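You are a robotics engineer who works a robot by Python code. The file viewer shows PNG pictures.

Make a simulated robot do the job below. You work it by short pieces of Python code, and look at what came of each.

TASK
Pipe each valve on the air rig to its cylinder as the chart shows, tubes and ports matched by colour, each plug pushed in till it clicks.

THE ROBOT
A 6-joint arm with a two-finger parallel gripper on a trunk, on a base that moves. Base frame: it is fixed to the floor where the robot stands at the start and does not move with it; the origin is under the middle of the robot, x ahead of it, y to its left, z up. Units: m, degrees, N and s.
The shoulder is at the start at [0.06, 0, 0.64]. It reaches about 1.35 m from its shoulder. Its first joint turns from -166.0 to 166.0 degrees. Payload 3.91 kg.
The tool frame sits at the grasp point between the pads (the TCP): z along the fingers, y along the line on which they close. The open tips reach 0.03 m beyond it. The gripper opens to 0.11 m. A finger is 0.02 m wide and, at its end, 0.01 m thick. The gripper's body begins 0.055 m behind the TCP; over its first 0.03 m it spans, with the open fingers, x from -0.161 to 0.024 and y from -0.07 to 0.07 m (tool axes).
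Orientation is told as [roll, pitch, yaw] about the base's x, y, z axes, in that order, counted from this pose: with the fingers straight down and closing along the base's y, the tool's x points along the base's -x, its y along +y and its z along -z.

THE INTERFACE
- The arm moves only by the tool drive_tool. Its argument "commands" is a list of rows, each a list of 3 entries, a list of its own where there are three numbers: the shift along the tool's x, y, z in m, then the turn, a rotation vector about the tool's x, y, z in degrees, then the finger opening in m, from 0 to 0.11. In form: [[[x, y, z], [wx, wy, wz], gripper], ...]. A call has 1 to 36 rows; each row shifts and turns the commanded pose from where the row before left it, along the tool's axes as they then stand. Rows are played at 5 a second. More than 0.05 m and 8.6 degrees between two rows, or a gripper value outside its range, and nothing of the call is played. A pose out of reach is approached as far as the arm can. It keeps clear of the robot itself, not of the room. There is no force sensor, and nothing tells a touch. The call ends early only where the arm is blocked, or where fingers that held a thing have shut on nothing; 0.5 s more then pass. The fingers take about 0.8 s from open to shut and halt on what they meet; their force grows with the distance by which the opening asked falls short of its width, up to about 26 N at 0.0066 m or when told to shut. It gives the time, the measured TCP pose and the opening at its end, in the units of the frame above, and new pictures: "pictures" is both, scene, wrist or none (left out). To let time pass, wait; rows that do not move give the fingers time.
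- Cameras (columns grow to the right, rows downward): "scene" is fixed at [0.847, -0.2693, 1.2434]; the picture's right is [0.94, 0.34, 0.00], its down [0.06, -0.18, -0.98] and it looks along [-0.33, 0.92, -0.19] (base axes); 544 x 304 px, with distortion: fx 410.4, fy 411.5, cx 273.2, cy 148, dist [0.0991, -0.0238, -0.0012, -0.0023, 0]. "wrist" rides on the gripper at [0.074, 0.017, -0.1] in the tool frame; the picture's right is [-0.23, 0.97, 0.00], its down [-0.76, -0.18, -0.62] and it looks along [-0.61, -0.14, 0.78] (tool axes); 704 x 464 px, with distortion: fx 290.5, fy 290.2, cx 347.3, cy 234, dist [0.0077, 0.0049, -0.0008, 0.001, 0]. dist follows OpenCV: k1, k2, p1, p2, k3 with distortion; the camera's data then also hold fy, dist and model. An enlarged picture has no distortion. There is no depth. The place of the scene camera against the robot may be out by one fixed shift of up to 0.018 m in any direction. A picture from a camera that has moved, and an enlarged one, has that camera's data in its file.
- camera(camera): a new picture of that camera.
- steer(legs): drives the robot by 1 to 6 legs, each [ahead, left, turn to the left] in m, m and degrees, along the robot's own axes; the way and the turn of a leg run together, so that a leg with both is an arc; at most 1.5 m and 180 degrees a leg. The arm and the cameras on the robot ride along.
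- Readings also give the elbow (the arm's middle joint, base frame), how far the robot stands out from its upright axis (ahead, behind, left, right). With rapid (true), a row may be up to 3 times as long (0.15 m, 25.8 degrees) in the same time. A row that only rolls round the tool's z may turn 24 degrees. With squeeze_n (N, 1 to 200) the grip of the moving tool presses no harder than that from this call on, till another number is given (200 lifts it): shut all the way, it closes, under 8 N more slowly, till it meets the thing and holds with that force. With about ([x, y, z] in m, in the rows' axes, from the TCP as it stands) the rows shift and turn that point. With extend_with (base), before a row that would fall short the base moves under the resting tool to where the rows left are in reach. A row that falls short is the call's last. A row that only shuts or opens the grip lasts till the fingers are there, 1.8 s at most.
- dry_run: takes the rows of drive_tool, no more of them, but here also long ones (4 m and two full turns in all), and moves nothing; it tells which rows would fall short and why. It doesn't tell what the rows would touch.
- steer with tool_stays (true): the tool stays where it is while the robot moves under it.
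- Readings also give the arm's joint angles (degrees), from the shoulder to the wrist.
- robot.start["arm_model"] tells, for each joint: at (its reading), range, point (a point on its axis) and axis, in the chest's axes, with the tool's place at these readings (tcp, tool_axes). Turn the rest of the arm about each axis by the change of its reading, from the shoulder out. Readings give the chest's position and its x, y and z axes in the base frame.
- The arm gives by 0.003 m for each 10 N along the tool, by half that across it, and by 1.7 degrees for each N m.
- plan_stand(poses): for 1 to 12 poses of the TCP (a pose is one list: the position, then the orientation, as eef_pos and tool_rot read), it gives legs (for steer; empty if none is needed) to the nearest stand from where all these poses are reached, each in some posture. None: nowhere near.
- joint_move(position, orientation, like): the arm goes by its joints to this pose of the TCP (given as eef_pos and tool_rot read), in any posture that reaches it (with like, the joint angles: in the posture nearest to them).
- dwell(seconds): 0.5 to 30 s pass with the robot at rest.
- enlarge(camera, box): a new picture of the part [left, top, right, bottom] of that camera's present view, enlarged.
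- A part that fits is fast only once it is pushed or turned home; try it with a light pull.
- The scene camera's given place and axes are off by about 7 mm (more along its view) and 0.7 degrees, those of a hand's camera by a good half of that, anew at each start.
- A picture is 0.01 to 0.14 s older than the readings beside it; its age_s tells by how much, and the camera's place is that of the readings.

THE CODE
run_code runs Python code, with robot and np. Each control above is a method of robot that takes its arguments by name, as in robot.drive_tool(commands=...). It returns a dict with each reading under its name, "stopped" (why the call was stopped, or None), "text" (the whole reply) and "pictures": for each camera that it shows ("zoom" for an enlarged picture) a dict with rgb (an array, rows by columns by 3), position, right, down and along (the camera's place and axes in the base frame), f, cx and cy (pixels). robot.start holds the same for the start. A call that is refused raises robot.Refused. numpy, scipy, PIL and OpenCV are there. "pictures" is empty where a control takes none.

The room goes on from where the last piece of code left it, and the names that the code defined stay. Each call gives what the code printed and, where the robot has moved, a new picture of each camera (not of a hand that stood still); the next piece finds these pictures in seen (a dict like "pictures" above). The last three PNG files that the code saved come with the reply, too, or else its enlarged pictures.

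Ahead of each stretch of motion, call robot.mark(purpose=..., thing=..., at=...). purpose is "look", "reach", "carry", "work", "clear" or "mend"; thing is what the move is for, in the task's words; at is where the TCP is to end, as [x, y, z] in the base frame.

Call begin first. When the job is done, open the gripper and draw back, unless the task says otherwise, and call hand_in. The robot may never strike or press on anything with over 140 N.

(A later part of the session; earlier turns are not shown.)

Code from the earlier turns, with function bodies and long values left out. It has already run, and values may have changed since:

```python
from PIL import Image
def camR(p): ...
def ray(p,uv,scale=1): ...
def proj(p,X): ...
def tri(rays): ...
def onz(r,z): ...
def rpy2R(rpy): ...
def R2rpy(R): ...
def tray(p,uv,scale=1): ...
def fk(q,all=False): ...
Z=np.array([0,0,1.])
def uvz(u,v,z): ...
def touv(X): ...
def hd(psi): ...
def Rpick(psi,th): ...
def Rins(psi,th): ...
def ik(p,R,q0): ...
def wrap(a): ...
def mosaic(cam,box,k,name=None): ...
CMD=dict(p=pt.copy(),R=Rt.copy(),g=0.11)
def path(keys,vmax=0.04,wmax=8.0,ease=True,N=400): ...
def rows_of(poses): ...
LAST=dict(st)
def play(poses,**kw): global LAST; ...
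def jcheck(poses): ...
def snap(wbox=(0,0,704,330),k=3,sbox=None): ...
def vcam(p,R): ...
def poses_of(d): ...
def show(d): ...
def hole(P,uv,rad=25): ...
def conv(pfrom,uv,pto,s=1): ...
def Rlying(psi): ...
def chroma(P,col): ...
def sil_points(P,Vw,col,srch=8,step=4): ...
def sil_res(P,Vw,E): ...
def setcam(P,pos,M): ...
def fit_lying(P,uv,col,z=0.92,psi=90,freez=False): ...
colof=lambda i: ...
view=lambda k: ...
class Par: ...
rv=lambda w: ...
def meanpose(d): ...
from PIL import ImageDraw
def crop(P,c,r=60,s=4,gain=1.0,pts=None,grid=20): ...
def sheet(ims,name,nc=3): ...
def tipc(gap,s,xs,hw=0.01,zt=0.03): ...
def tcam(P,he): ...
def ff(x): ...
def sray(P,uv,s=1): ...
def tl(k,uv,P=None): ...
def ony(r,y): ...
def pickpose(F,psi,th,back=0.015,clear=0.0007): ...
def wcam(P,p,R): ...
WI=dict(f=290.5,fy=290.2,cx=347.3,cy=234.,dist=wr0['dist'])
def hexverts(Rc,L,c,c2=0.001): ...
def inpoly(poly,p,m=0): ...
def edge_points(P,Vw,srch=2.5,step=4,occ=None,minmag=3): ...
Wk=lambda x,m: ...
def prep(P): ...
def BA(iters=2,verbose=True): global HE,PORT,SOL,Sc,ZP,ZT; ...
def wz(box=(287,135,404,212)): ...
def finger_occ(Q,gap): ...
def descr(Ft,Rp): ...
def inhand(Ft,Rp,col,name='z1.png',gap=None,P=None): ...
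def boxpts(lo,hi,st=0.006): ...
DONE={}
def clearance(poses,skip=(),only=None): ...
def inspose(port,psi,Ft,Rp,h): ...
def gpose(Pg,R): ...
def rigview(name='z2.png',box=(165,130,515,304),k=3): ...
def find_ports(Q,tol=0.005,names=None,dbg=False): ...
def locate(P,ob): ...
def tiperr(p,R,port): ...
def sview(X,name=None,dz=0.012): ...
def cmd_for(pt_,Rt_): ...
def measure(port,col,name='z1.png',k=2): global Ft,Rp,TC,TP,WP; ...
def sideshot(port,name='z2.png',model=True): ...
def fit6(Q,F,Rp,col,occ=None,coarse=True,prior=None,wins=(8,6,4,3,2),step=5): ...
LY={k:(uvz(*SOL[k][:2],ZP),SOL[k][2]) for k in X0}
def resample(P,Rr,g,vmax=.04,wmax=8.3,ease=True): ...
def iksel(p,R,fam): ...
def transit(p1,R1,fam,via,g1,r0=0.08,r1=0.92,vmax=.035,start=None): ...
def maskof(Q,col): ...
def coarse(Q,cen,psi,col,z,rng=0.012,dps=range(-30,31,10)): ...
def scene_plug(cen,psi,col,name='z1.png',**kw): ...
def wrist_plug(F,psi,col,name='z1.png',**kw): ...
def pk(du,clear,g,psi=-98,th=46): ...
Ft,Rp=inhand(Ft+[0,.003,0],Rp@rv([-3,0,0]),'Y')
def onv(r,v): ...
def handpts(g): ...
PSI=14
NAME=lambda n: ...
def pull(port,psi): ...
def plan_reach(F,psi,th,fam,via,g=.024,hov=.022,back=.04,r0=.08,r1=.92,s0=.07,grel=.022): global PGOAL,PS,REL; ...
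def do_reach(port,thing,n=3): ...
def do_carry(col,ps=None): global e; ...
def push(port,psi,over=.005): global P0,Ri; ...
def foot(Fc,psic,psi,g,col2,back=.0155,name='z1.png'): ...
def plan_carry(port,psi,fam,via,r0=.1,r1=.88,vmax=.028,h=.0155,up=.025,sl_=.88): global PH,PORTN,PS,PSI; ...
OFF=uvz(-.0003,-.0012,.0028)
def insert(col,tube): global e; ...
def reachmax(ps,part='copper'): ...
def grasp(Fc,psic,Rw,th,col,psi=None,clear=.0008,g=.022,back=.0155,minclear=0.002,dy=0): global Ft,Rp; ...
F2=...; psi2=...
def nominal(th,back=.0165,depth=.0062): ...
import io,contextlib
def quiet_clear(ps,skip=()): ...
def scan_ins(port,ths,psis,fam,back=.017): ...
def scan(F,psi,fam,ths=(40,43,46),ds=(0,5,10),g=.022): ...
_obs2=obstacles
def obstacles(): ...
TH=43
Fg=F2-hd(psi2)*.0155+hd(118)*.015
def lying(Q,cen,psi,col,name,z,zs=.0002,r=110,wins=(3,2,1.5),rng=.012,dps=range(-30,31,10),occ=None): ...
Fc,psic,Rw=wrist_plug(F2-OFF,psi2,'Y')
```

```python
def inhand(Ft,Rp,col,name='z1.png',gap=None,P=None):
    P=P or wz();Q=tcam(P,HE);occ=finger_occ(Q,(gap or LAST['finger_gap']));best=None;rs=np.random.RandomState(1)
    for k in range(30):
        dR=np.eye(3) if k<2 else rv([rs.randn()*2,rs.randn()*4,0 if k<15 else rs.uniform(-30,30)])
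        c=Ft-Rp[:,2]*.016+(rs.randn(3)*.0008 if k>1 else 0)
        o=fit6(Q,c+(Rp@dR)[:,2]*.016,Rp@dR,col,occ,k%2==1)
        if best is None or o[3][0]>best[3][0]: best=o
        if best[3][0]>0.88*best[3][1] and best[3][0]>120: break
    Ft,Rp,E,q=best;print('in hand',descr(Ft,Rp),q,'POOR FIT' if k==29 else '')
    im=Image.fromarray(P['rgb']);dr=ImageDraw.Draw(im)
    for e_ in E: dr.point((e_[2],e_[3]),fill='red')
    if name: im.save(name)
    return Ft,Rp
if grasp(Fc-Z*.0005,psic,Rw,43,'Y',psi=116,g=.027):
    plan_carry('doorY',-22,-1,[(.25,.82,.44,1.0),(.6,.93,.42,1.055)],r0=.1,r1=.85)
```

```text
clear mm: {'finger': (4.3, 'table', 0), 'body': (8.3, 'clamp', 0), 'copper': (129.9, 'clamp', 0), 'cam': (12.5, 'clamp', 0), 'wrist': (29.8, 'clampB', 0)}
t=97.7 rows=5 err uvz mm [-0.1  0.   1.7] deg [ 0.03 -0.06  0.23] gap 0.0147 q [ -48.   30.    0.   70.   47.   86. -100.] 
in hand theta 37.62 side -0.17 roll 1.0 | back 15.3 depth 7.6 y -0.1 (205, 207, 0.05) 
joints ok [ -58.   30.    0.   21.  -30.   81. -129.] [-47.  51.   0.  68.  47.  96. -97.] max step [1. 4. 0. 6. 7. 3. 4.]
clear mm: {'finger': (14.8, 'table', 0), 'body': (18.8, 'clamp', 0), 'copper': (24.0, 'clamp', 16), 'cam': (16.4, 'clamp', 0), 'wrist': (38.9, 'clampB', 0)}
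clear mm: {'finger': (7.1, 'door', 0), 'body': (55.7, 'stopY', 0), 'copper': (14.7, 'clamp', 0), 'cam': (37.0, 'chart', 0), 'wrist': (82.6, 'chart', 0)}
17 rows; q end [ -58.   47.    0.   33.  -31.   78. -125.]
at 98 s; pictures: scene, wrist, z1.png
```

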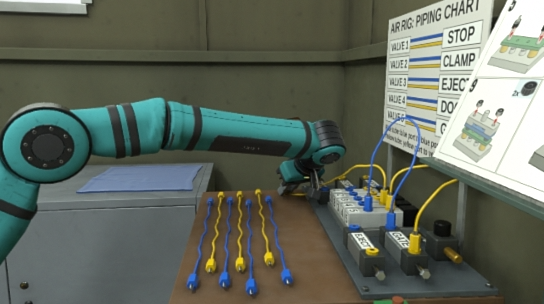

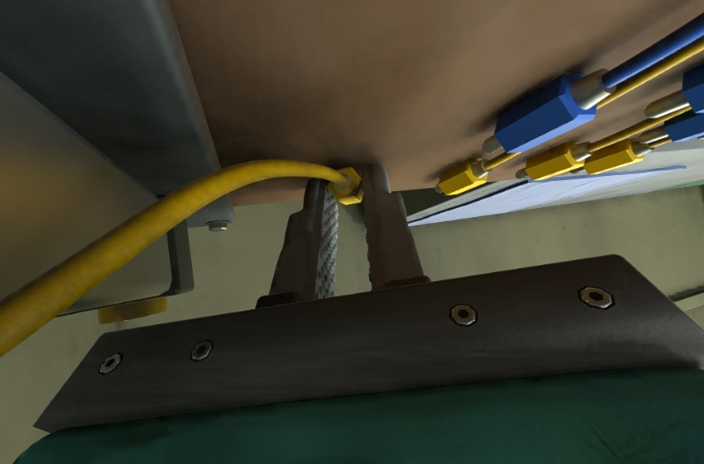

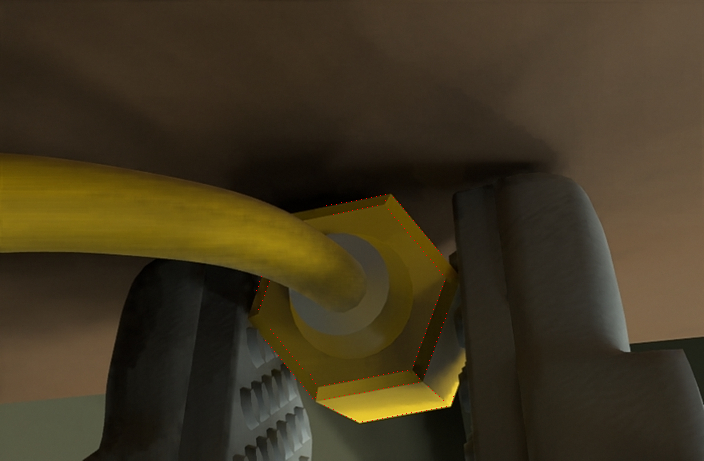

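```python
plan_carry('doorY',-20,-1,[(.25,.82,.44,1.0),(.6,.93,.425,1.045)],r0=.1,r1=.85,up=.02)
print(robot.dry_run(commands=rows_of(PS))['text'])
do_carry('Y')
```

```text
joints ok [ -57.   30.    0.   24.  -30.   79. -130.] [-47.  49.   0.  68.  47.  94. -97.] max step [1. 3. 0. 5. 7. 3. 4.]
clear mm: {'finger': (14.4, 'table', 0), 'body': (18.4, 'clamp', 0), 'copper': (21.3, 'clamp', 16), 'cam': (16.4, 'clamp', 0), 'wrist': (38.6, 'clampB', 0)}
clear mm: {'finger': (7.1, 'door', 0), 'body': (55.3, 'stopY', 0), 'copper': (9.7, 'clamp', 0), 'cam': (36.6, 'chart', 0), 'wrist': (82.1, 'chart', 0)}
17 rows; q end [ -57.   46.    0.   34.  -30.   77. -127.]
every row is in reach
t=101.6 rows=17 err uvz mm [-1.1  0.1  1.1] deg [ 0.2  -0.16  0.26] gap 0.0147 q [ -57.   46.    0.   32.  -30.   78. -128.] 
in hand theta 37.94 side -0.11 roll 1.3 | back 15.4 depth 7.6 y -0.1 (213, 218, 0.05) 
ports ['stopB', 'doorB'] maxres 0.1 | vs reading [ 1.4 -1.   0.5] [-0.04 -0.02  0.03] | vs cmd [ 0.6 -0.7  2.5] [ 0.09 -0.13  0.14]
tip-port mm [0.9  0.59 3.29] tilt [-0.19  0.14]
at 102 s; pictures: scene, wrist, z1.png, z2.png, z3.png
```

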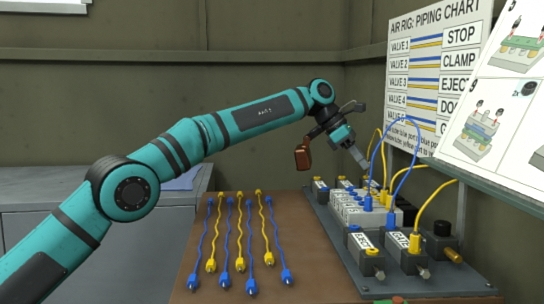

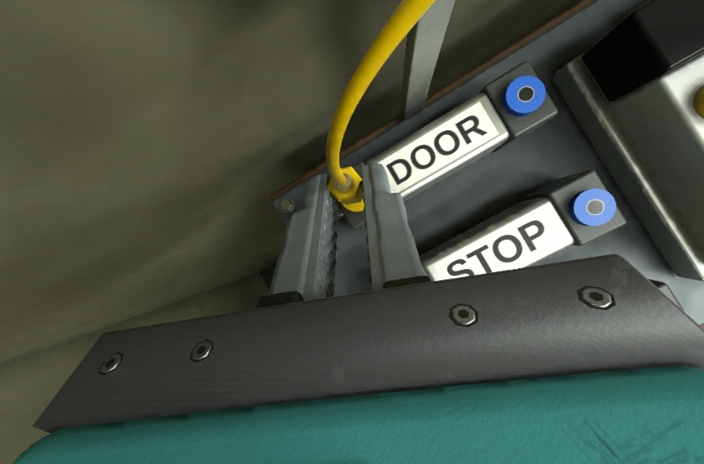

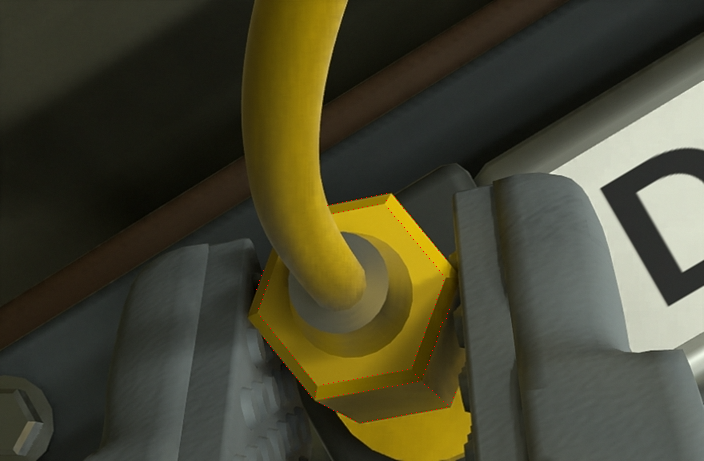

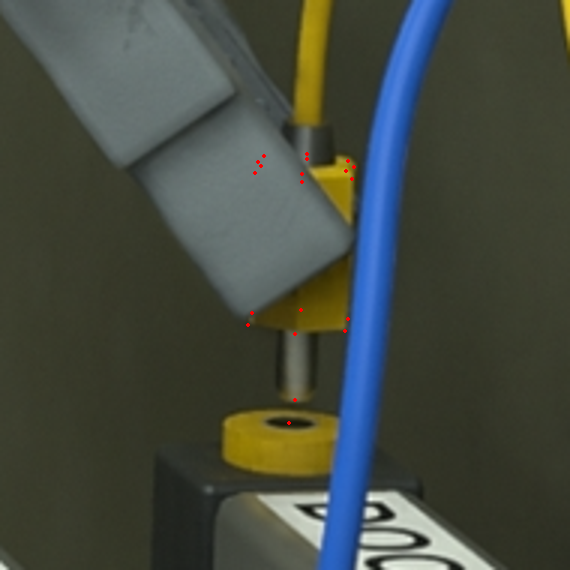

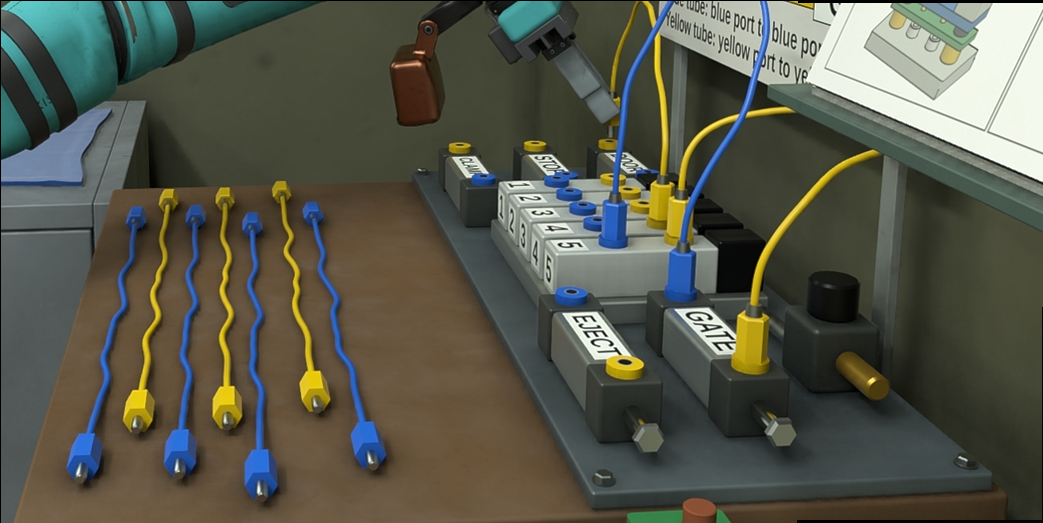

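```python
insert('Y',8)
```

```text
t=103.2 rows=5 err uvz mm [-0.2  1.   6.6] deg [-0.01 -0.49  0.08] gap 0.0147 q [ -58.   45.    0.   36.  -31.   76. -126.] 
in hand theta 37.96 side -0.11 roll 1.3 | back 15.4 depth 7.6 y -0.1 (211, 218, 0.04) 
ports [] maxres None | vs reading [0. 0. 0.] [0. 0. 0.] | vs cmd [-0.7  0.4  6. ] [-0.04 -0.35 -0.02]
tip-port mm [ -0.19   0.7  -13.47] tilt [ 0.2  -0.12]
t=103.8 rows=1 err uvz mm [ 1.6  0.7 -0.2] deg [-0.18  0.21 -0.02] gap 0.0147 q [ -58.   45.    0.   35.  -30.   77. -126.] 
in hand theta 37.97 side -0.11 roll 1.3 | back 15.4 depth 7.6 y -0.1 (210, 216, 0.05) 
ports [] maxres None | vs reading [0. 0. 0.] [0. 0. 0.] | vs cmd [ 1.5  0.3 -0.5] [-0.14  0.15 -0.09]
tip-port mm [  0.19   0.92 -13.08] tilt [-0.31 -0.21]
seated and holds
at 104 s; pictures: scene, wrist, z1.png, z2.png
```

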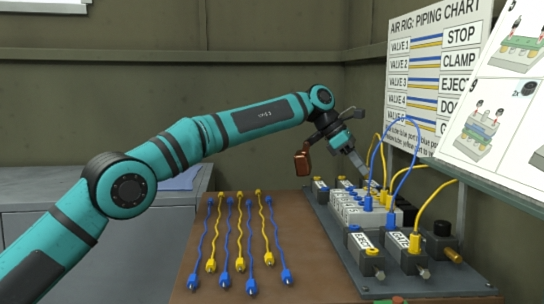

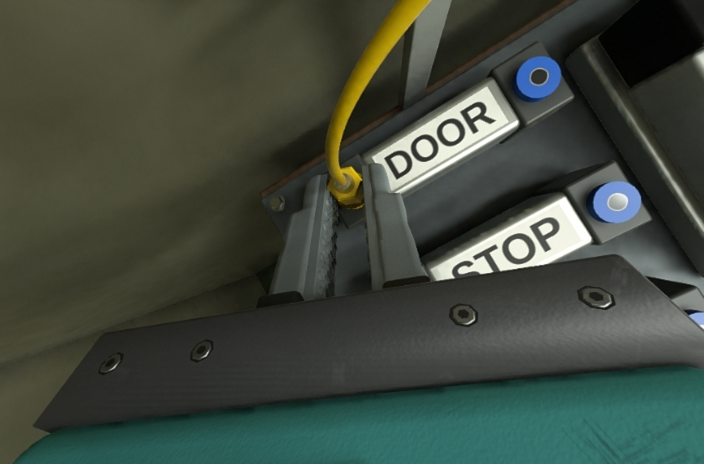

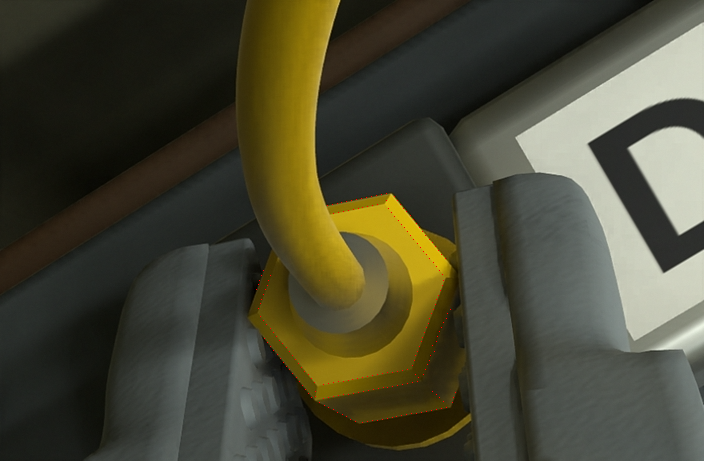

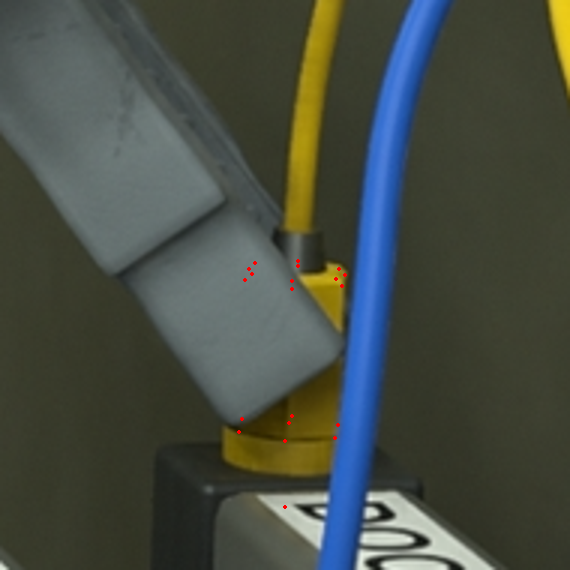

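```python
F2,psi2=LY.pop((7,'n'));TH=38
plan_reach(F2,psi2,TH,1,[(.3,.82,.42,1.06),(.6,.735,.2,1.05),(.9,.746,.01,.975)],g=.022,grel=.022,back=.045,s0=.08,r0=.1);reachmax(PS)
```

```text
joints ok [ -64.   12.    0.   33.  -49.   78. -127.] [-42.  46.   0.  93. -30.  96. 114.] max step [1. 4. 0. 6. 1. 2. 9.]
clear mm: {'finger': (3.6, 'doorY', 0), 'body': (51.8, 'plug6n', 33), 'copper': (23.7, 'clamp', 0), 'cam': (37.8, 'table', 33), 'wrist': (82.1, 'table', 33)}
clear mm: {'finger': (0.5, 'table', 0), 'body': (29.8, 'plug6n', 0), 'copper': (144.9, 'eject', 0), 'cam': (15.8, 'table', 0), 'wrist': (60.1, 'table', 0)}
34 rows; every row is in reach
copper max u at [0.8852 0.2566 1.1665]
at 104 s; pictures: scene, wrist
```

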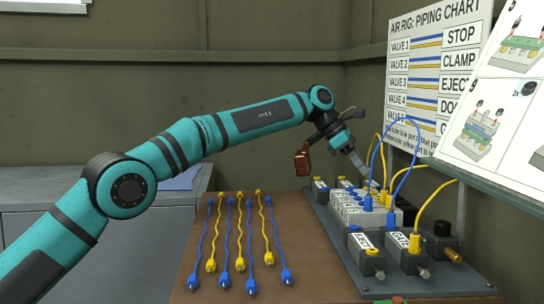

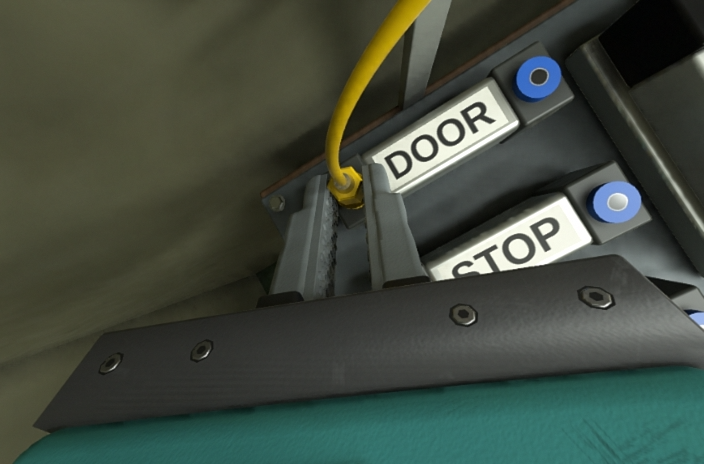

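```python
do_reach('doorY','blue tube, near plug')
Fc,psic,Rw=wrist_plug(F2-OFF,psi2,'B');rigview()
PYAW=dict(v5Y=-1,gateY=14,gateB=18,v5B=-4,v4Y=22.5,doorY=-20);PPOSE={}
def Rup(psi): return np.array([hd(psi),np.cross(-Z,hd(psi)),-Z]).T
def seat(n):
    Q=sview(PORT[n]);best=None
    for dz in (0,.002,.004):
        o=fit6(Q,PORT[n]+Z*dz,Rup(PYAW[n]),n[-1],None,False,prior=[.0001,.0001,.005,.3,.3,10],wins=(3,2,1.5),step=3)
        if best is None or o[3][0]>best[3][0]: best=o
    PPOSE[n]=best[:2];print(n,'seat mm',np.round(touv(best[0]-PORT[n])*1e3,2),best[3]);return crop(Q,proj(Q,PORT[n]+Z*.012)[0],80,2,1,best[2][:,2:],grid=0)
sheet([seat(n) for n in DONE],'z3.png',6)
```

```text
t=105.6 rows=5 err uvz mm [-1.4  0.8  1.9] deg [ 0.05 -0.07  0.08] gap 0.0213 q [ -60.   38.    0.   42.  -31.   78. -122.] 
t=112.5 rows=31 err uvz mm [-1.2  0.5  2.4] deg [-0.2  -0.24 -0.01] gap 0.0213 q [-42.  14.   0.  93. -49.  93. 114.] 
plug [ 0.7469 -0.0107  0.9199] psi -90.7 pitch -0.1 roll -0.3 (307, 312, 0.09) tries 1
v5Y seat mm [ 0.06 -0.02  0.34] (90, 97, 0.12)
gateY seat mm [ 0.06 -0.02 -0.34] (149, 150, 0.1)
gateB seat mm [-0.02  0.01 -0.39] (106, 108, 0.19)
v5B seat mm [ 0.07 -0.02 -0.51] (95, 103, 0.17)
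v4Y seat mm [ 0.07 -0.03  0.5 ] (63, 82, 0.18)
doorY seat mm [ 0.01 -0.   -1.17] (34, 37, 0.09)
at 112 s; pictures: scene, wrist, z1.png, z2.png, z3.png
```

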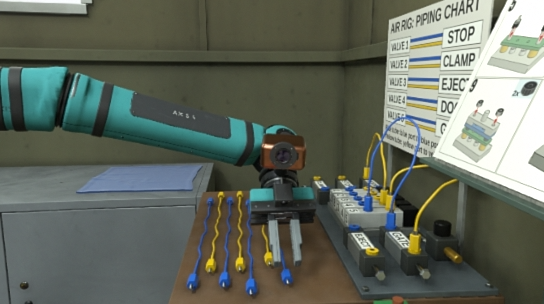

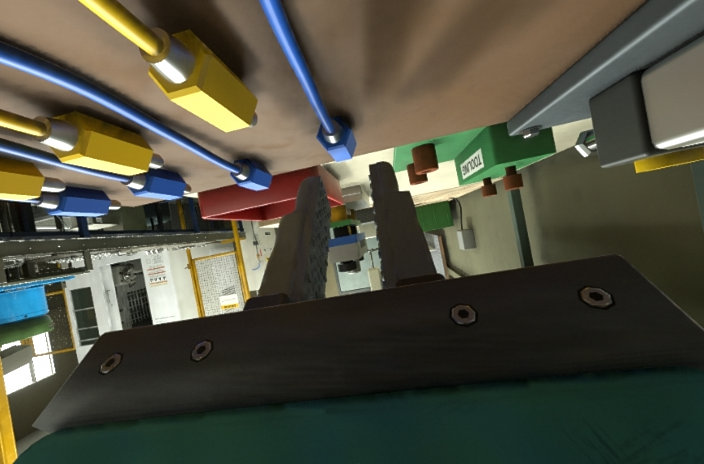

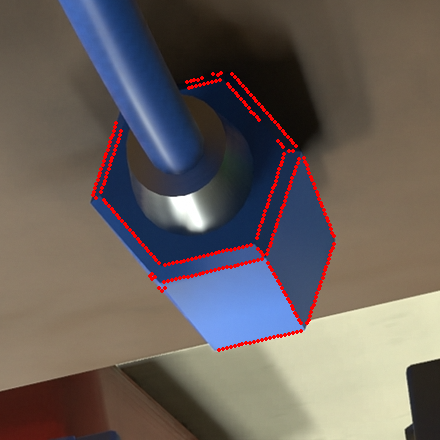

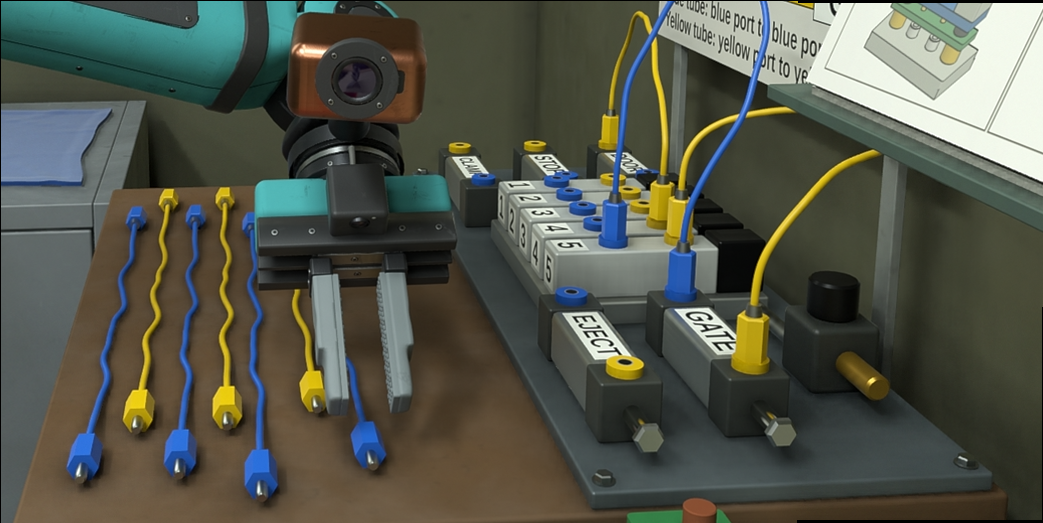

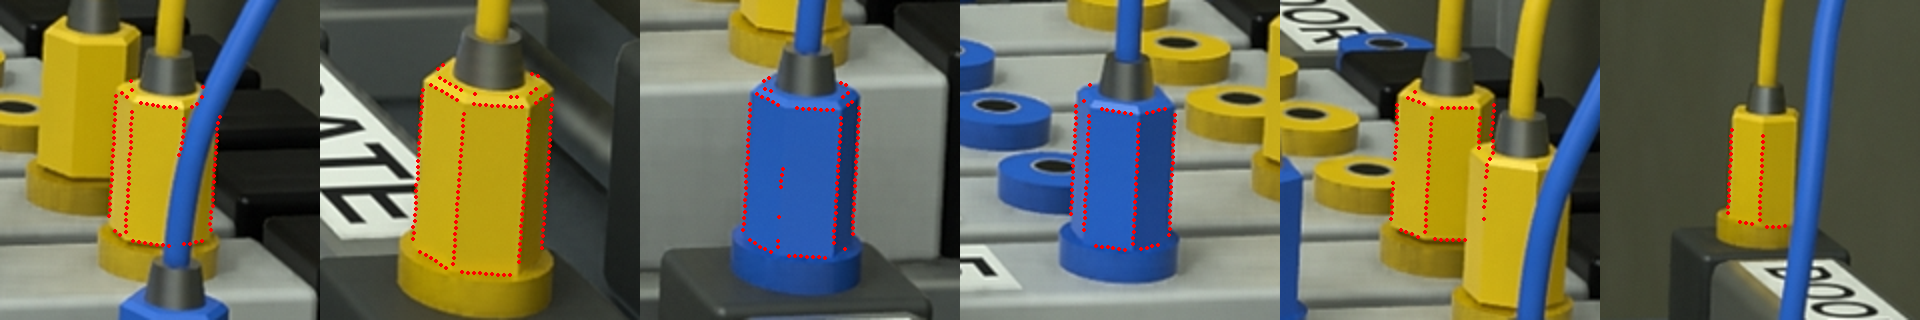

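```python
if grasp(Fc,psic,Rw,38,'B',g=.022):
    plan_carry('v4B',23,1,[(.25,.77,.03,1.0),(.55,.86,.14,1.055),(.76,.915,.195,1.045)],r0=.08,r1=.85)
```

```text
clear mm: {'finger': (4.0, 'table', 0), 'body': (33.3, 'plug6n', 0), 'copper': (148.3, 'eject', 0), 'cam': (19.4, 'table', 0), 'wrist': (63.6, 'table', 0)}
t=113.9 rows=5 err uvz mm [ 0.6 -0.8  1.8] deg [-0.3  -0.06  0.03] gap 0.0148 q [-42.  14.   0.  95. -49.  91. 116.] 
in hand theta 38.05 side -0.22 roll -0.8 | back 14.9 depth 6.4 y -0.1 (215, 218, 0.06) 
joints ok [-42.  13.   0.  71. -49.  47. 113.] [-37.  16.   0.  94.   9.  94. 166.] max step [1. 1. 0. 3. 5. 6. 5.]
clear mm: {'finger': (6.3, 'v5B', 17), 'body': (44.1, 'plug6n', 0), 'copper': (61.1, 'plug6n', 17), 'cam': (30.2, 'table', 0), 'wrist': (74.4, 'table', 0)}
clear mm: {'finger': (2.5, 'v5B', 0), 'body': (59.1, 'v5B', 0), 'copper': (46.8, 'plug6n', 0), 'cam': (117.4, 'chart', 0), 'wrist': (106.3, 'v5B', 0)}
18 rows; q end [-37.  16.   0.  82.   9.  45. 165.]
at 114 s; pictures: scene, wrist, z1.png
```

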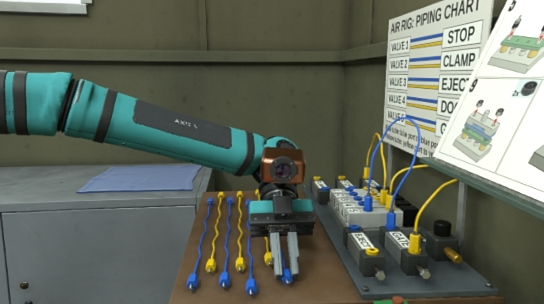

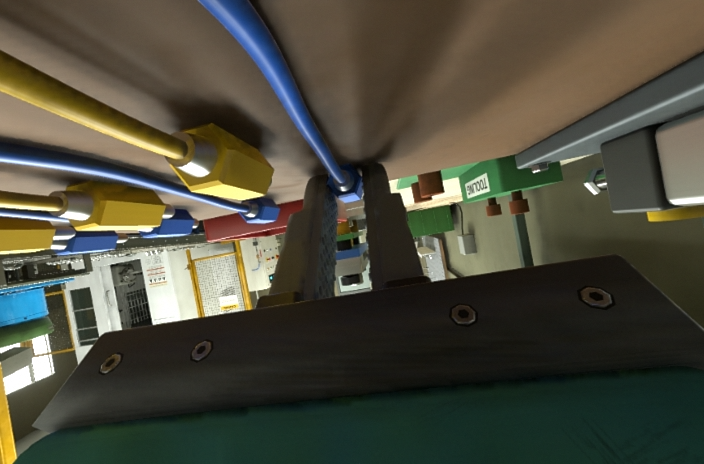

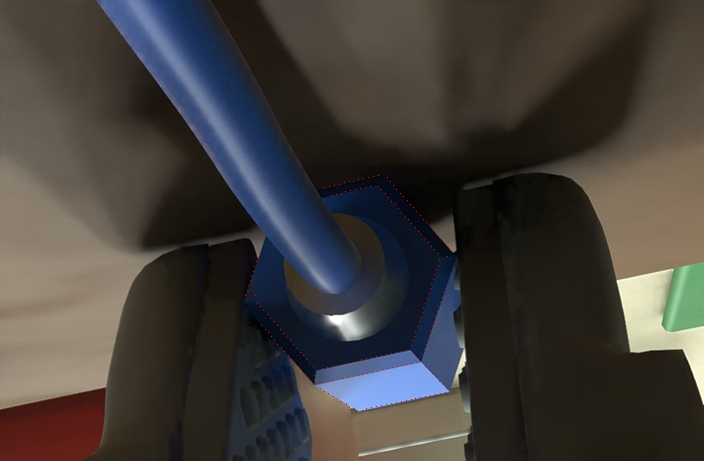

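```python
OFF=uvz(0,-.0006,.0027)
plan_carry('v4B',23,1,[(.25,.77,.04,1.0),(.55,.86,.15,1.055),(.76,.915,.195,1.045)],r0=.08,r1=.85)
do_carry('B')
```

```text
joints ok [-42.  13.   0.  71. -49.  47. 113.] [-37.  16.   0.  94.   9.  94. 166.] max step [1. 1. 0. 3. 5. 6. 5.]
clear mm: {'finger': (6.3, 'v5B', 17), 'body': (44.1, 'plug6n', 0), 'copper': (61.1, 'plug6n', 17), 'cam': (30.0, 'table', 0), 'wrist': (74.2, 'table', 0)}
clear mm: {'finger': (2.5, 'v5B', 0), 'body': (59.1, 'v5B', 0), 'copper': (46.8, 'plug6n', 0), 'cam': (117.4, 'chart', 0), 'wrist': (106.3, 'v5B', 0)}
18 rows; q end [-37.  16.   0.  82.   9.  45. 165.]
t=118.0 rows=18 err uvz mm [-0.  -0.9  3.4] deg [-0.04  0.04  0.12] gap 0.0148 q [-37.  16.   0.  80.   9.  47. 165.] 
in hand theta 38.44 side 0.16 roll -1.1 | back 15.0 depth 6.4 y -0.1 (226, 228, 0.12) 
ports ['stopY', 'clampB', 'stopB', 'v1B', 'v2B', 'v3B', 'v1Y', 'v2Y', 'v3Y'] maxres 0.4 | vs reading [ 0.4  0.5 -0.9] [-0.    0.02  0.13] | vs cmd [-0.  -0.8  2.4] [0.01 0.06 0.19]
tip-port mm [-0.17 -0.39  3.19] tilt [-0.27 -0.48]
at 118 s; pictures: scene, wrist, z1.png, z2.png, z3.png
```

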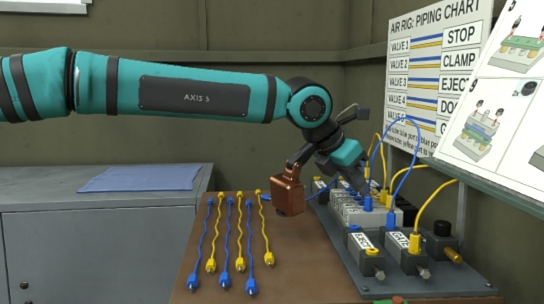

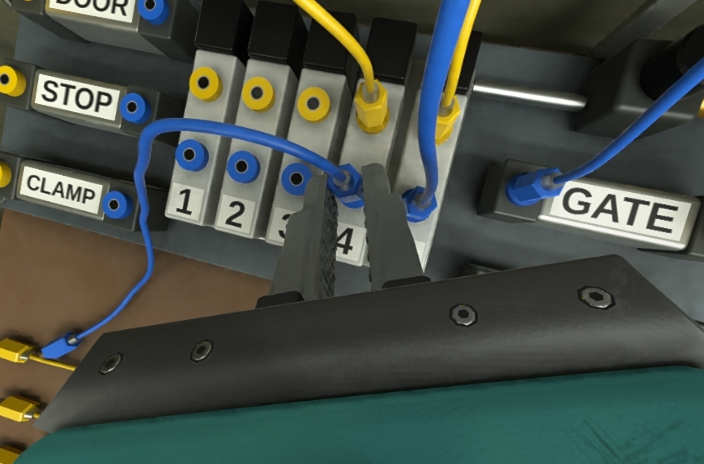

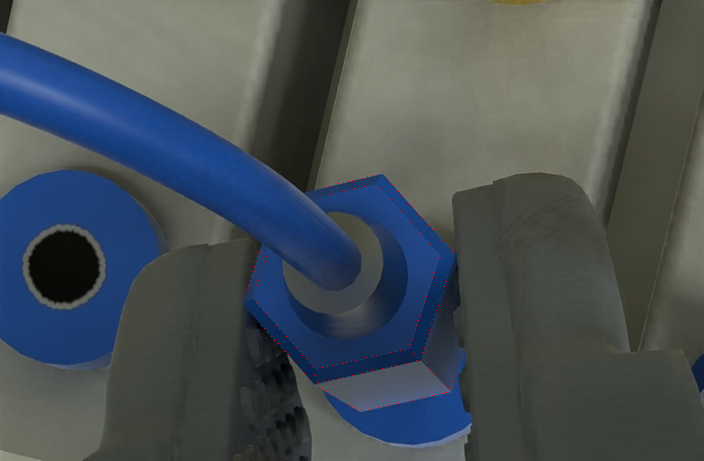

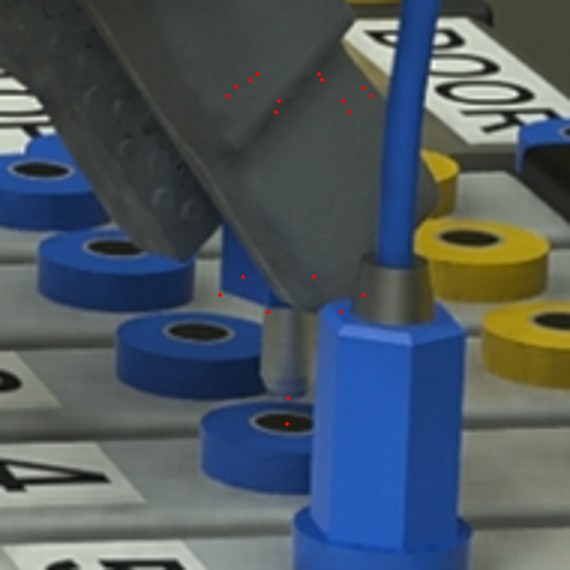

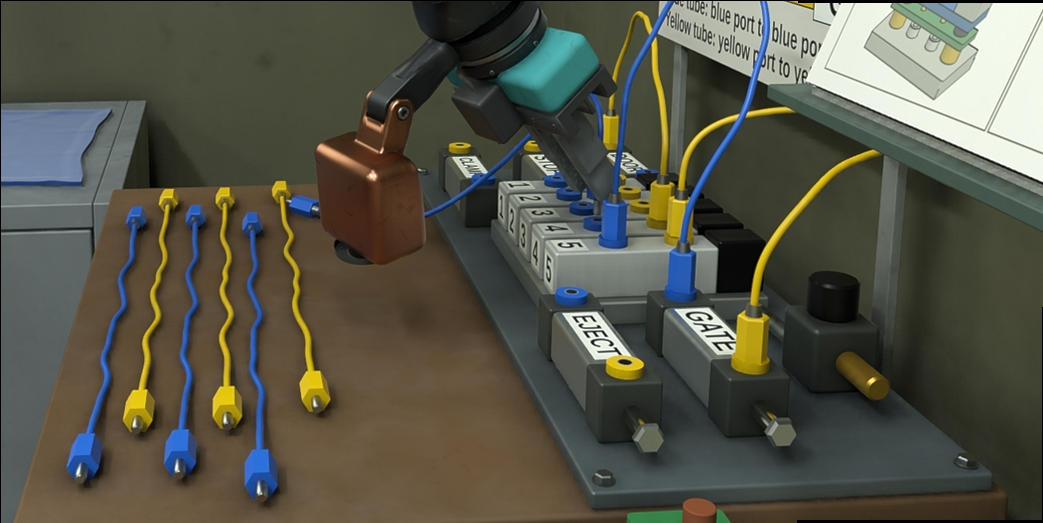

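```python
port=PORTN;P0,Ri=cmd_for(*inspose(PORT[port],PSI,Ft,Rp,0.0))
robot.mark(purpose='work',thing='push plug into '+NAME(port)+' till it clicks',at=P0.tolist())
def depthnow():
    P=mosaic('wrist',(0,40,352,272),2);ob=find_ports(wcam(P,*meanpose(dict(r=LAST,w=P))));ob.pop(port,None)
    with contextlib.redirect_stdout(io.StringIO()): tp=locate(P,ob);e_=tiperr(*tp,port)
    return e_[2]
res=[]
for hs,fw in [((.0125,.008),0),((.004,),.0003),((.001,),.0006),((-.002,),.0008),((-.005,),.001),((-.0075,),.0016)]:
    play([(P0+Z*h+hd(PSI)*fw,Ri,0) for h in hs]);dz=depthnow();res.append((hs[-1]*1e3,round(dz*1e3,2),round((dz+.012-hs[-1])*1e3,2)))
print('cmd h, tip depth, give');print(np.array(res))
e=measure(port,'B');sideshot(port)
```

```text
t=118.8 rows=2 err uvz mm [ 0.1 -0.   3.4] deg [ 0.01 -0.33 -0.11] gap 0.0148 q [-37.  15.   0.  81.   9.  45. 165.] 
t=119.5 rows=1 err uvz mm [-0.5  0.3  4.1] deg [-0.07 -0.36 -0.17] gap 0.0148 q [-37.  15.   0.  82.   9.  45. 165.] 
t=120.0 rows=1 err uvz mm [-2.5 -1.4  5.9] deg [ 0.01 -0.54  0.03] gap 0.0148 q [-37.  15.   0.  82.   9.  44. 165.] 
t=120.4 rows=1 err uvz mm [-1.5 -0.1  7.9] deg [-0.03 -0.45 -0.07] gap 0.0148 q [-37.  15.   0.  82.   9.  44. 165.] 
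t=121.1 rows=1 err uvz mm [-2.1 -1.3  6.9] deg [ 0.01 -0.33 -0.01] gap 0.0148 q [-37.  15.   0.  82.  10.  44. 165.] 
t=121.7 rows=1 err uvz mm [-2.8 -1.6  9.3] deg [ 0.12 -0.6  -0.01] gap 0.0148 q [-37.  15.   0.  82.  10.  44. 165.] 
cmd h, tip depth, give
[[  8.    -3.02   0.98]
 [  4.    -6.45   1.55]
 [  1.    -7.61   3.39]
 [ -2.    -8.47   5.53]
 [ -5.   -12.93   4.07]
 [ -7.5  -12.96   6.54]]
in hand theta 38.44 side 0.13 roll -1.1 | back 14.9 depth 6.4 y -0.1 (226, 228, 0.07) 
ports ['clampB', 'stopB', 'v1B', 'v2B', 'v3B', 'v3Y'] maxres 0.4 | vs reading [ 0.9  0.3 -0.2] [ 0.01 -0.07 -0.04] | vs cmd [-1.9 -1.6  8.7] [ 0.08 -0.46 -0.11]
tip-port mm [  0.07  -0.18 -12.97] tilt [0.51 0.1 ]
at 122 s; pictures: scene, wrist, z1.png, z2.png
```

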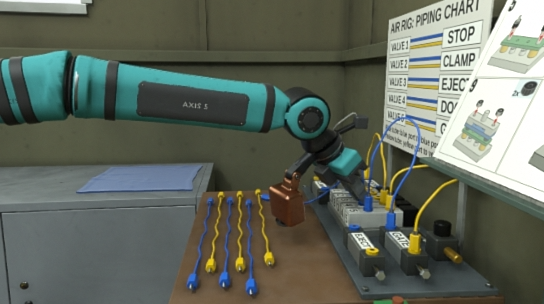

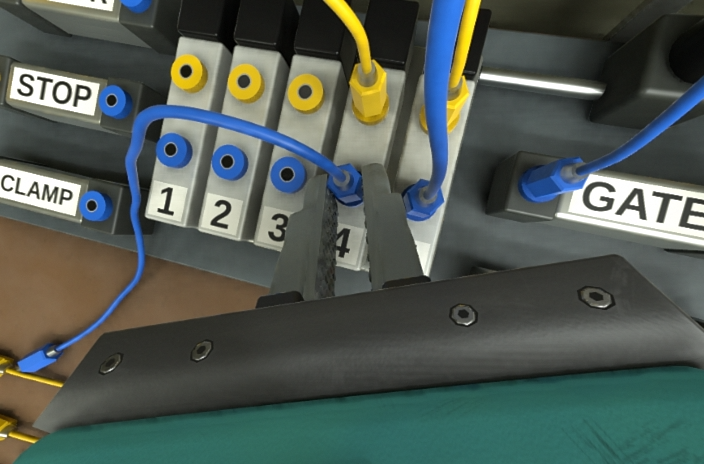

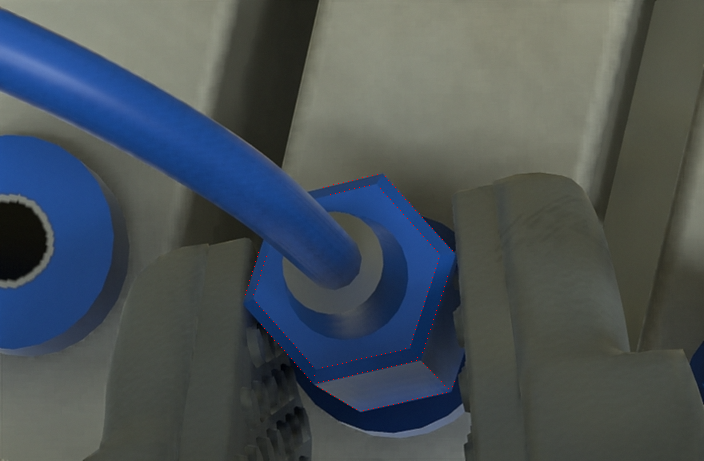

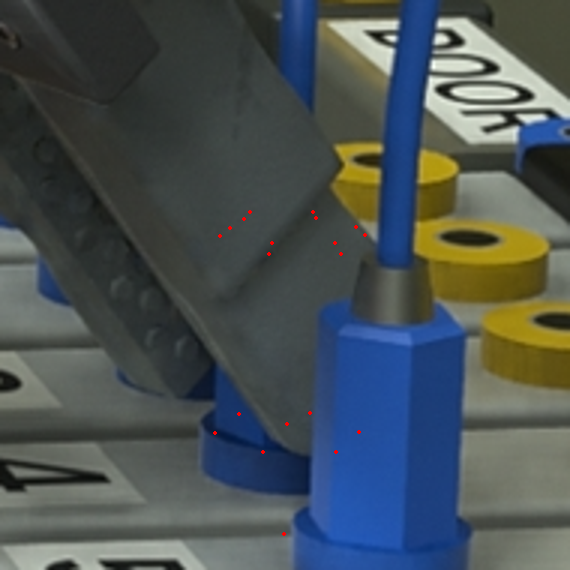

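```python
def pull(port,psi,h=.0025):
    robot.mark(purpose='work',thing='light pull on plug in '+NAME(port),at=(P0+Z*h).tolist())
    play([(P0+Z*h-hd(psi)*.0006,Ri,0)])
pull(port,PSI);print(depthnow()*1e3);DONE[port]=7;PYAW[port]=PSI
def free_plug(uv,psi,col):
    tp=(CMD['p']+OFF-Z*.003,CMD['R']);Q=wcam(prep(mosaic('wrist',(uv[0]-58,uv[1]-38,uv[0]+58,uv[1]+38),6)),*tp)
    return lying(Q,onz(ray(wcam(WI,*tp),uv),ZP),psi,col,'z1.png',ZP,zs=.0011,r=220,dps=(-15,0,15),wins=(6,4,3,2))
F2,psi2,_=free_plug((38,358),125,'B');LY.pop((7,'f'))
scan(F2,psi2,-1,ths=(36,),ds=(0,6,12));scan_ins('doorB',(36,),(8,0,-8),-1,back=.017)
```

```text
t=122.2 rows=1 err uvz mm [-0.4 -0.6 -0.4] deg [-0.12  0.16 -0.14] gap 0.0148 q [-37.  15.   0.  82.   9.  45. 165.] 
-13.04055557021333
plug [0.7394 0.433  0.9228] psi 129.1 pitch 0.4 roll -0.0 (273, 275, 0.07) tries 1
36 129 [  75.   51.   97. -112.] finger:1(table) body:14(clamp) cam:4(plate) wrist:18(valves)
36 123 [  78.   52.   92. -109.] finger:1(table) body:18(clamp) cam:11(table) wrist:23(valves)
36 117 [  81.   54.   87. -106.] finger:1(table) body:24(clamp) cam:11(table)
doorB 36 8 [  57.  -11.   56. -161.] finger:9(door) copper:7(clamp)
doorB 36 0 [  56.  -17.   59. -151.] finger:9(door) copper:6(clamp)
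doorB 36 -8 [  54.  -21.   62. -141.] finger:9(door) copper:5(clamp)
at 122 s; pictures: scene, wrist, z1.png
```

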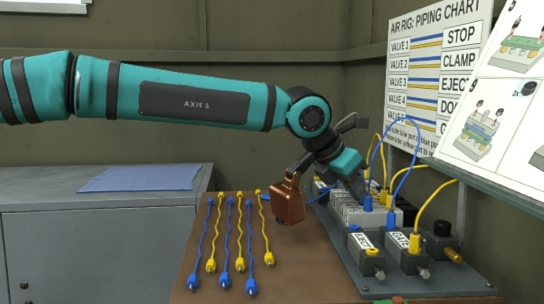

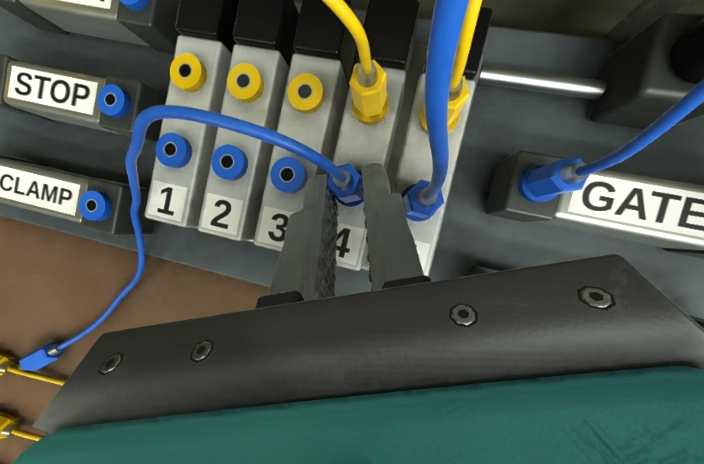

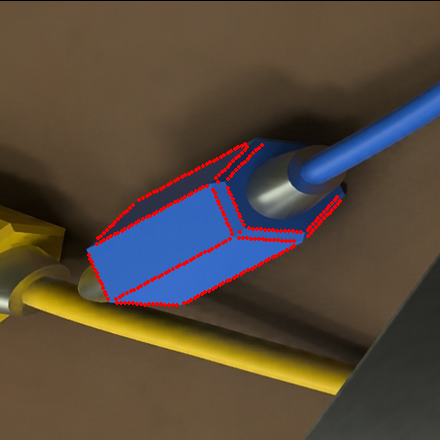

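```python
TH=36;Fg=F2-hd(psi2)*.018+hd(125)*.015
plan_reach(Fg,125,TH,-1,[(.3,.78,.17,1.08),(.6,.72,.30,1.06),(.9,.745,.415,.98)],g=.022,grel=.019,back=.055,s0=.1,r0=.12);reachmax(PS)
do_reach('v4B','blue tube, free plug')
Fc,psic,Rw=wrist_plug(F2-OFF,psi2,'B','z3.png');rigview();foot(Fc,psic,125,.022,'Y',.018)
```

```text
joints ok [ -45.    5.    0.   73.   10.   46. -108.] [-35.  27.   0.  86.  52.  97. 165.] max step [1. 3. 0. 2. 1. 3. 9.]
clear mm: {'finger': (2.6, 'v5B', 0), 'body': (30.8, 'clamp', 37), 'copper': (56.5, 'plug6n', 0), 'cam': (27.0, 'plate', 37), 'wrist': (41.4, 'valves', 37)}
clear mm: {'finger': (1.1, 'table', 0), 'body': (15.8, 'clamp', 0), 'copper': (139.1, 'clamp', 0), 'cam': (10.6, 'table', 0), 'wrist': (20.5, 'valves', 0)}
38 rows; every row is in reach
copper max u at [0.9016 0.2524 1.1476]
t=124.0 rows=5 err uvz mm [-1.2 -0.7  2.7] deg [ 0.   -0.18  0.2 ] gap 0.0185 q [-37.  10.   0.  84.  10.  49. 164.] 
t=131.5 rows=35 err uvz mm [-1.7 -0.4  3.3] deg [-0.01 -0.15 -0.16] gap 0.0219 q [ -45.   26.    0.   76.   52.   94. -108.] 
plug [0.7425 0.4319 0.9199] psi 129.0 pitch 0.3 roll 0.1 (348, 354, 0.08) tries 1
h -0.005 a -0.003 [(np.float64(29.5), np.float64(30.5)), (np.float64(32.5), np.float64(36.5))]
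h -0.005 a 0.003 [(np.float64(29.5), np.float64(33.5))]
h -0.003 a -0.003 [(np.float64(29.0), np.float64(33.0))]
h -0.003 a 0.003 [(np.float64(26.0), np.float64(29.5))]
at 132 s; pictures: scene, wrist, z3.png, z2.png, z1.png
```

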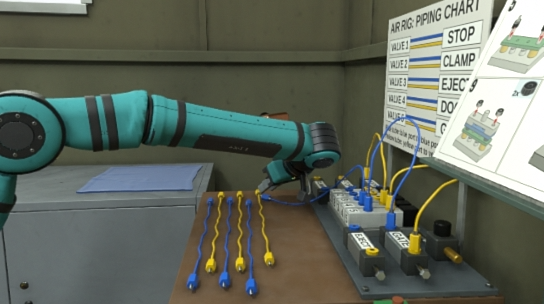

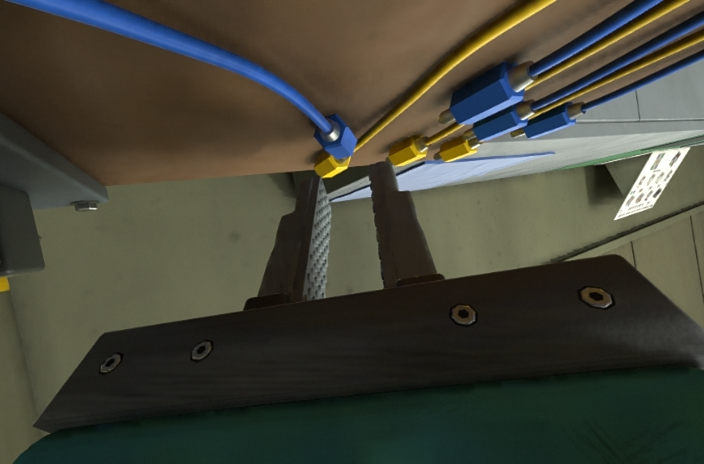

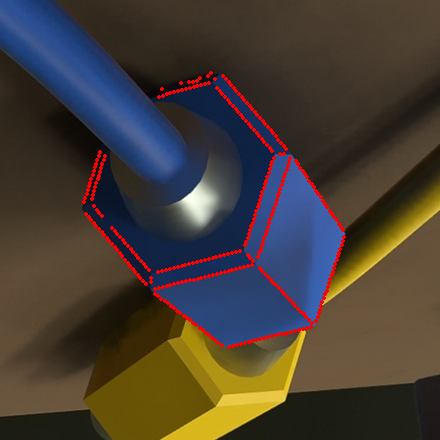

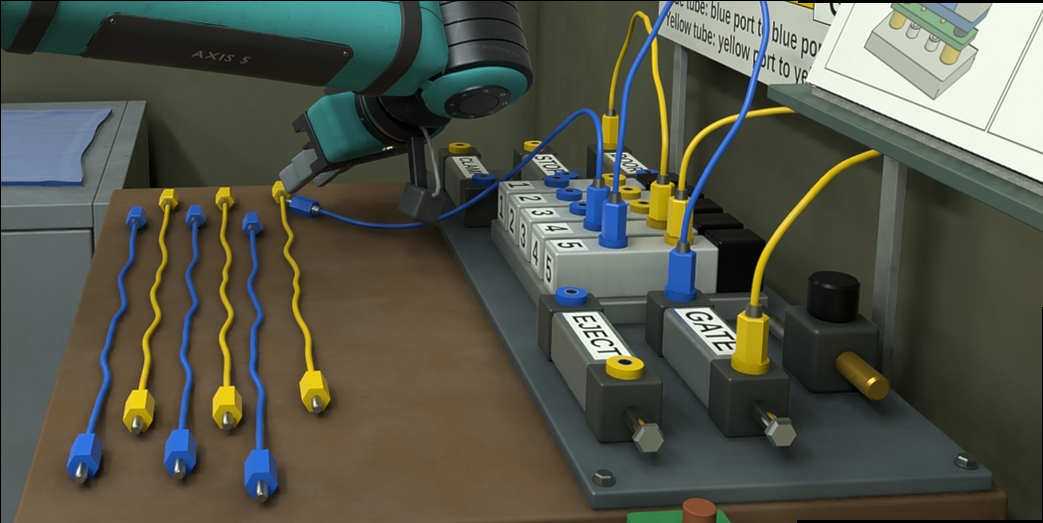

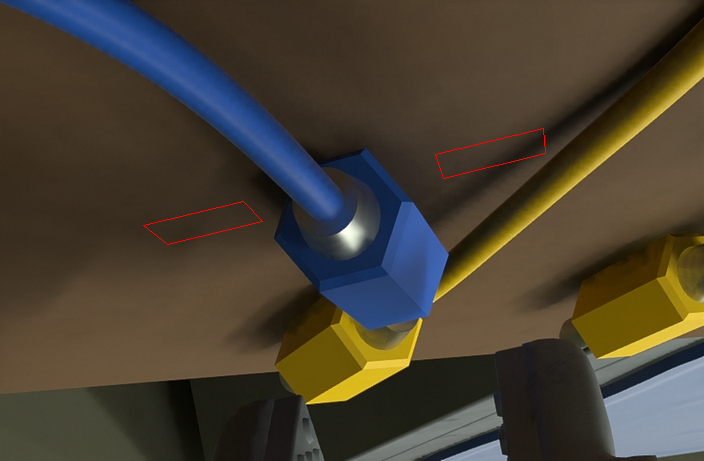

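```python
if grasp(Fc,psic,Rw,36,'B',psi=125,back=.017):
    plan_carry('doorB',4,-1,[(.22,.775,.40,1.0),(.6,.91,.36,1.05)],r0=.08,r1=.82,up=.02)
```

```text
clear mm: {'finger': (3.9, 'table', 0), 'body': (15.6, 'clamp', 0), 'copper': (140.5, 'clamp', 0), 'cam': (11.2, 'plate', 0), 'wrist': (23.0, 'valves', 0)}
t=133.5 rows=5 err uvz mm [-0.3  0.3  2.1] deg [-0.08 -0.06 -0.1 ] gap 0.0147 q [ -45.   27.    0.   77.   52.   93. -110.] 
in hand theta 37.37 side 0.29 roll -0.0 | back 18.1 depth 6.5 y -0.1 (193, 203, 0.06) 
joints ok [ -50.   25.    0.   53.  -14.   57. -157.] [ -44.   33.    0.   76.   52.   97. -107.] max step [1. 2. 0. 3. 5. 5. 4.]
clear mm: {'finger': (14.4, 'table', 0), 'body': (22.0, 'clamp', 0), 'copper': (17.8, 'valves', 18), 'cam': (17.9, 'plate', 0), 'wrist': (32.1, 'valves', 0)}
clear mm: {'finger': (10.0, 'door', 0), 'body': (47.3, 'v1B', 0), 'copper': (2.9, 'clamp', 0), 'cam': (30.4, 'chart', 0), 'wrist': (75.7, 'chart', 0)}
19 rows; q end [ -49.   32.    0.   58.  -14.   55. -155.]
at 134 s; pictures: scene, wrist, z1.png
```

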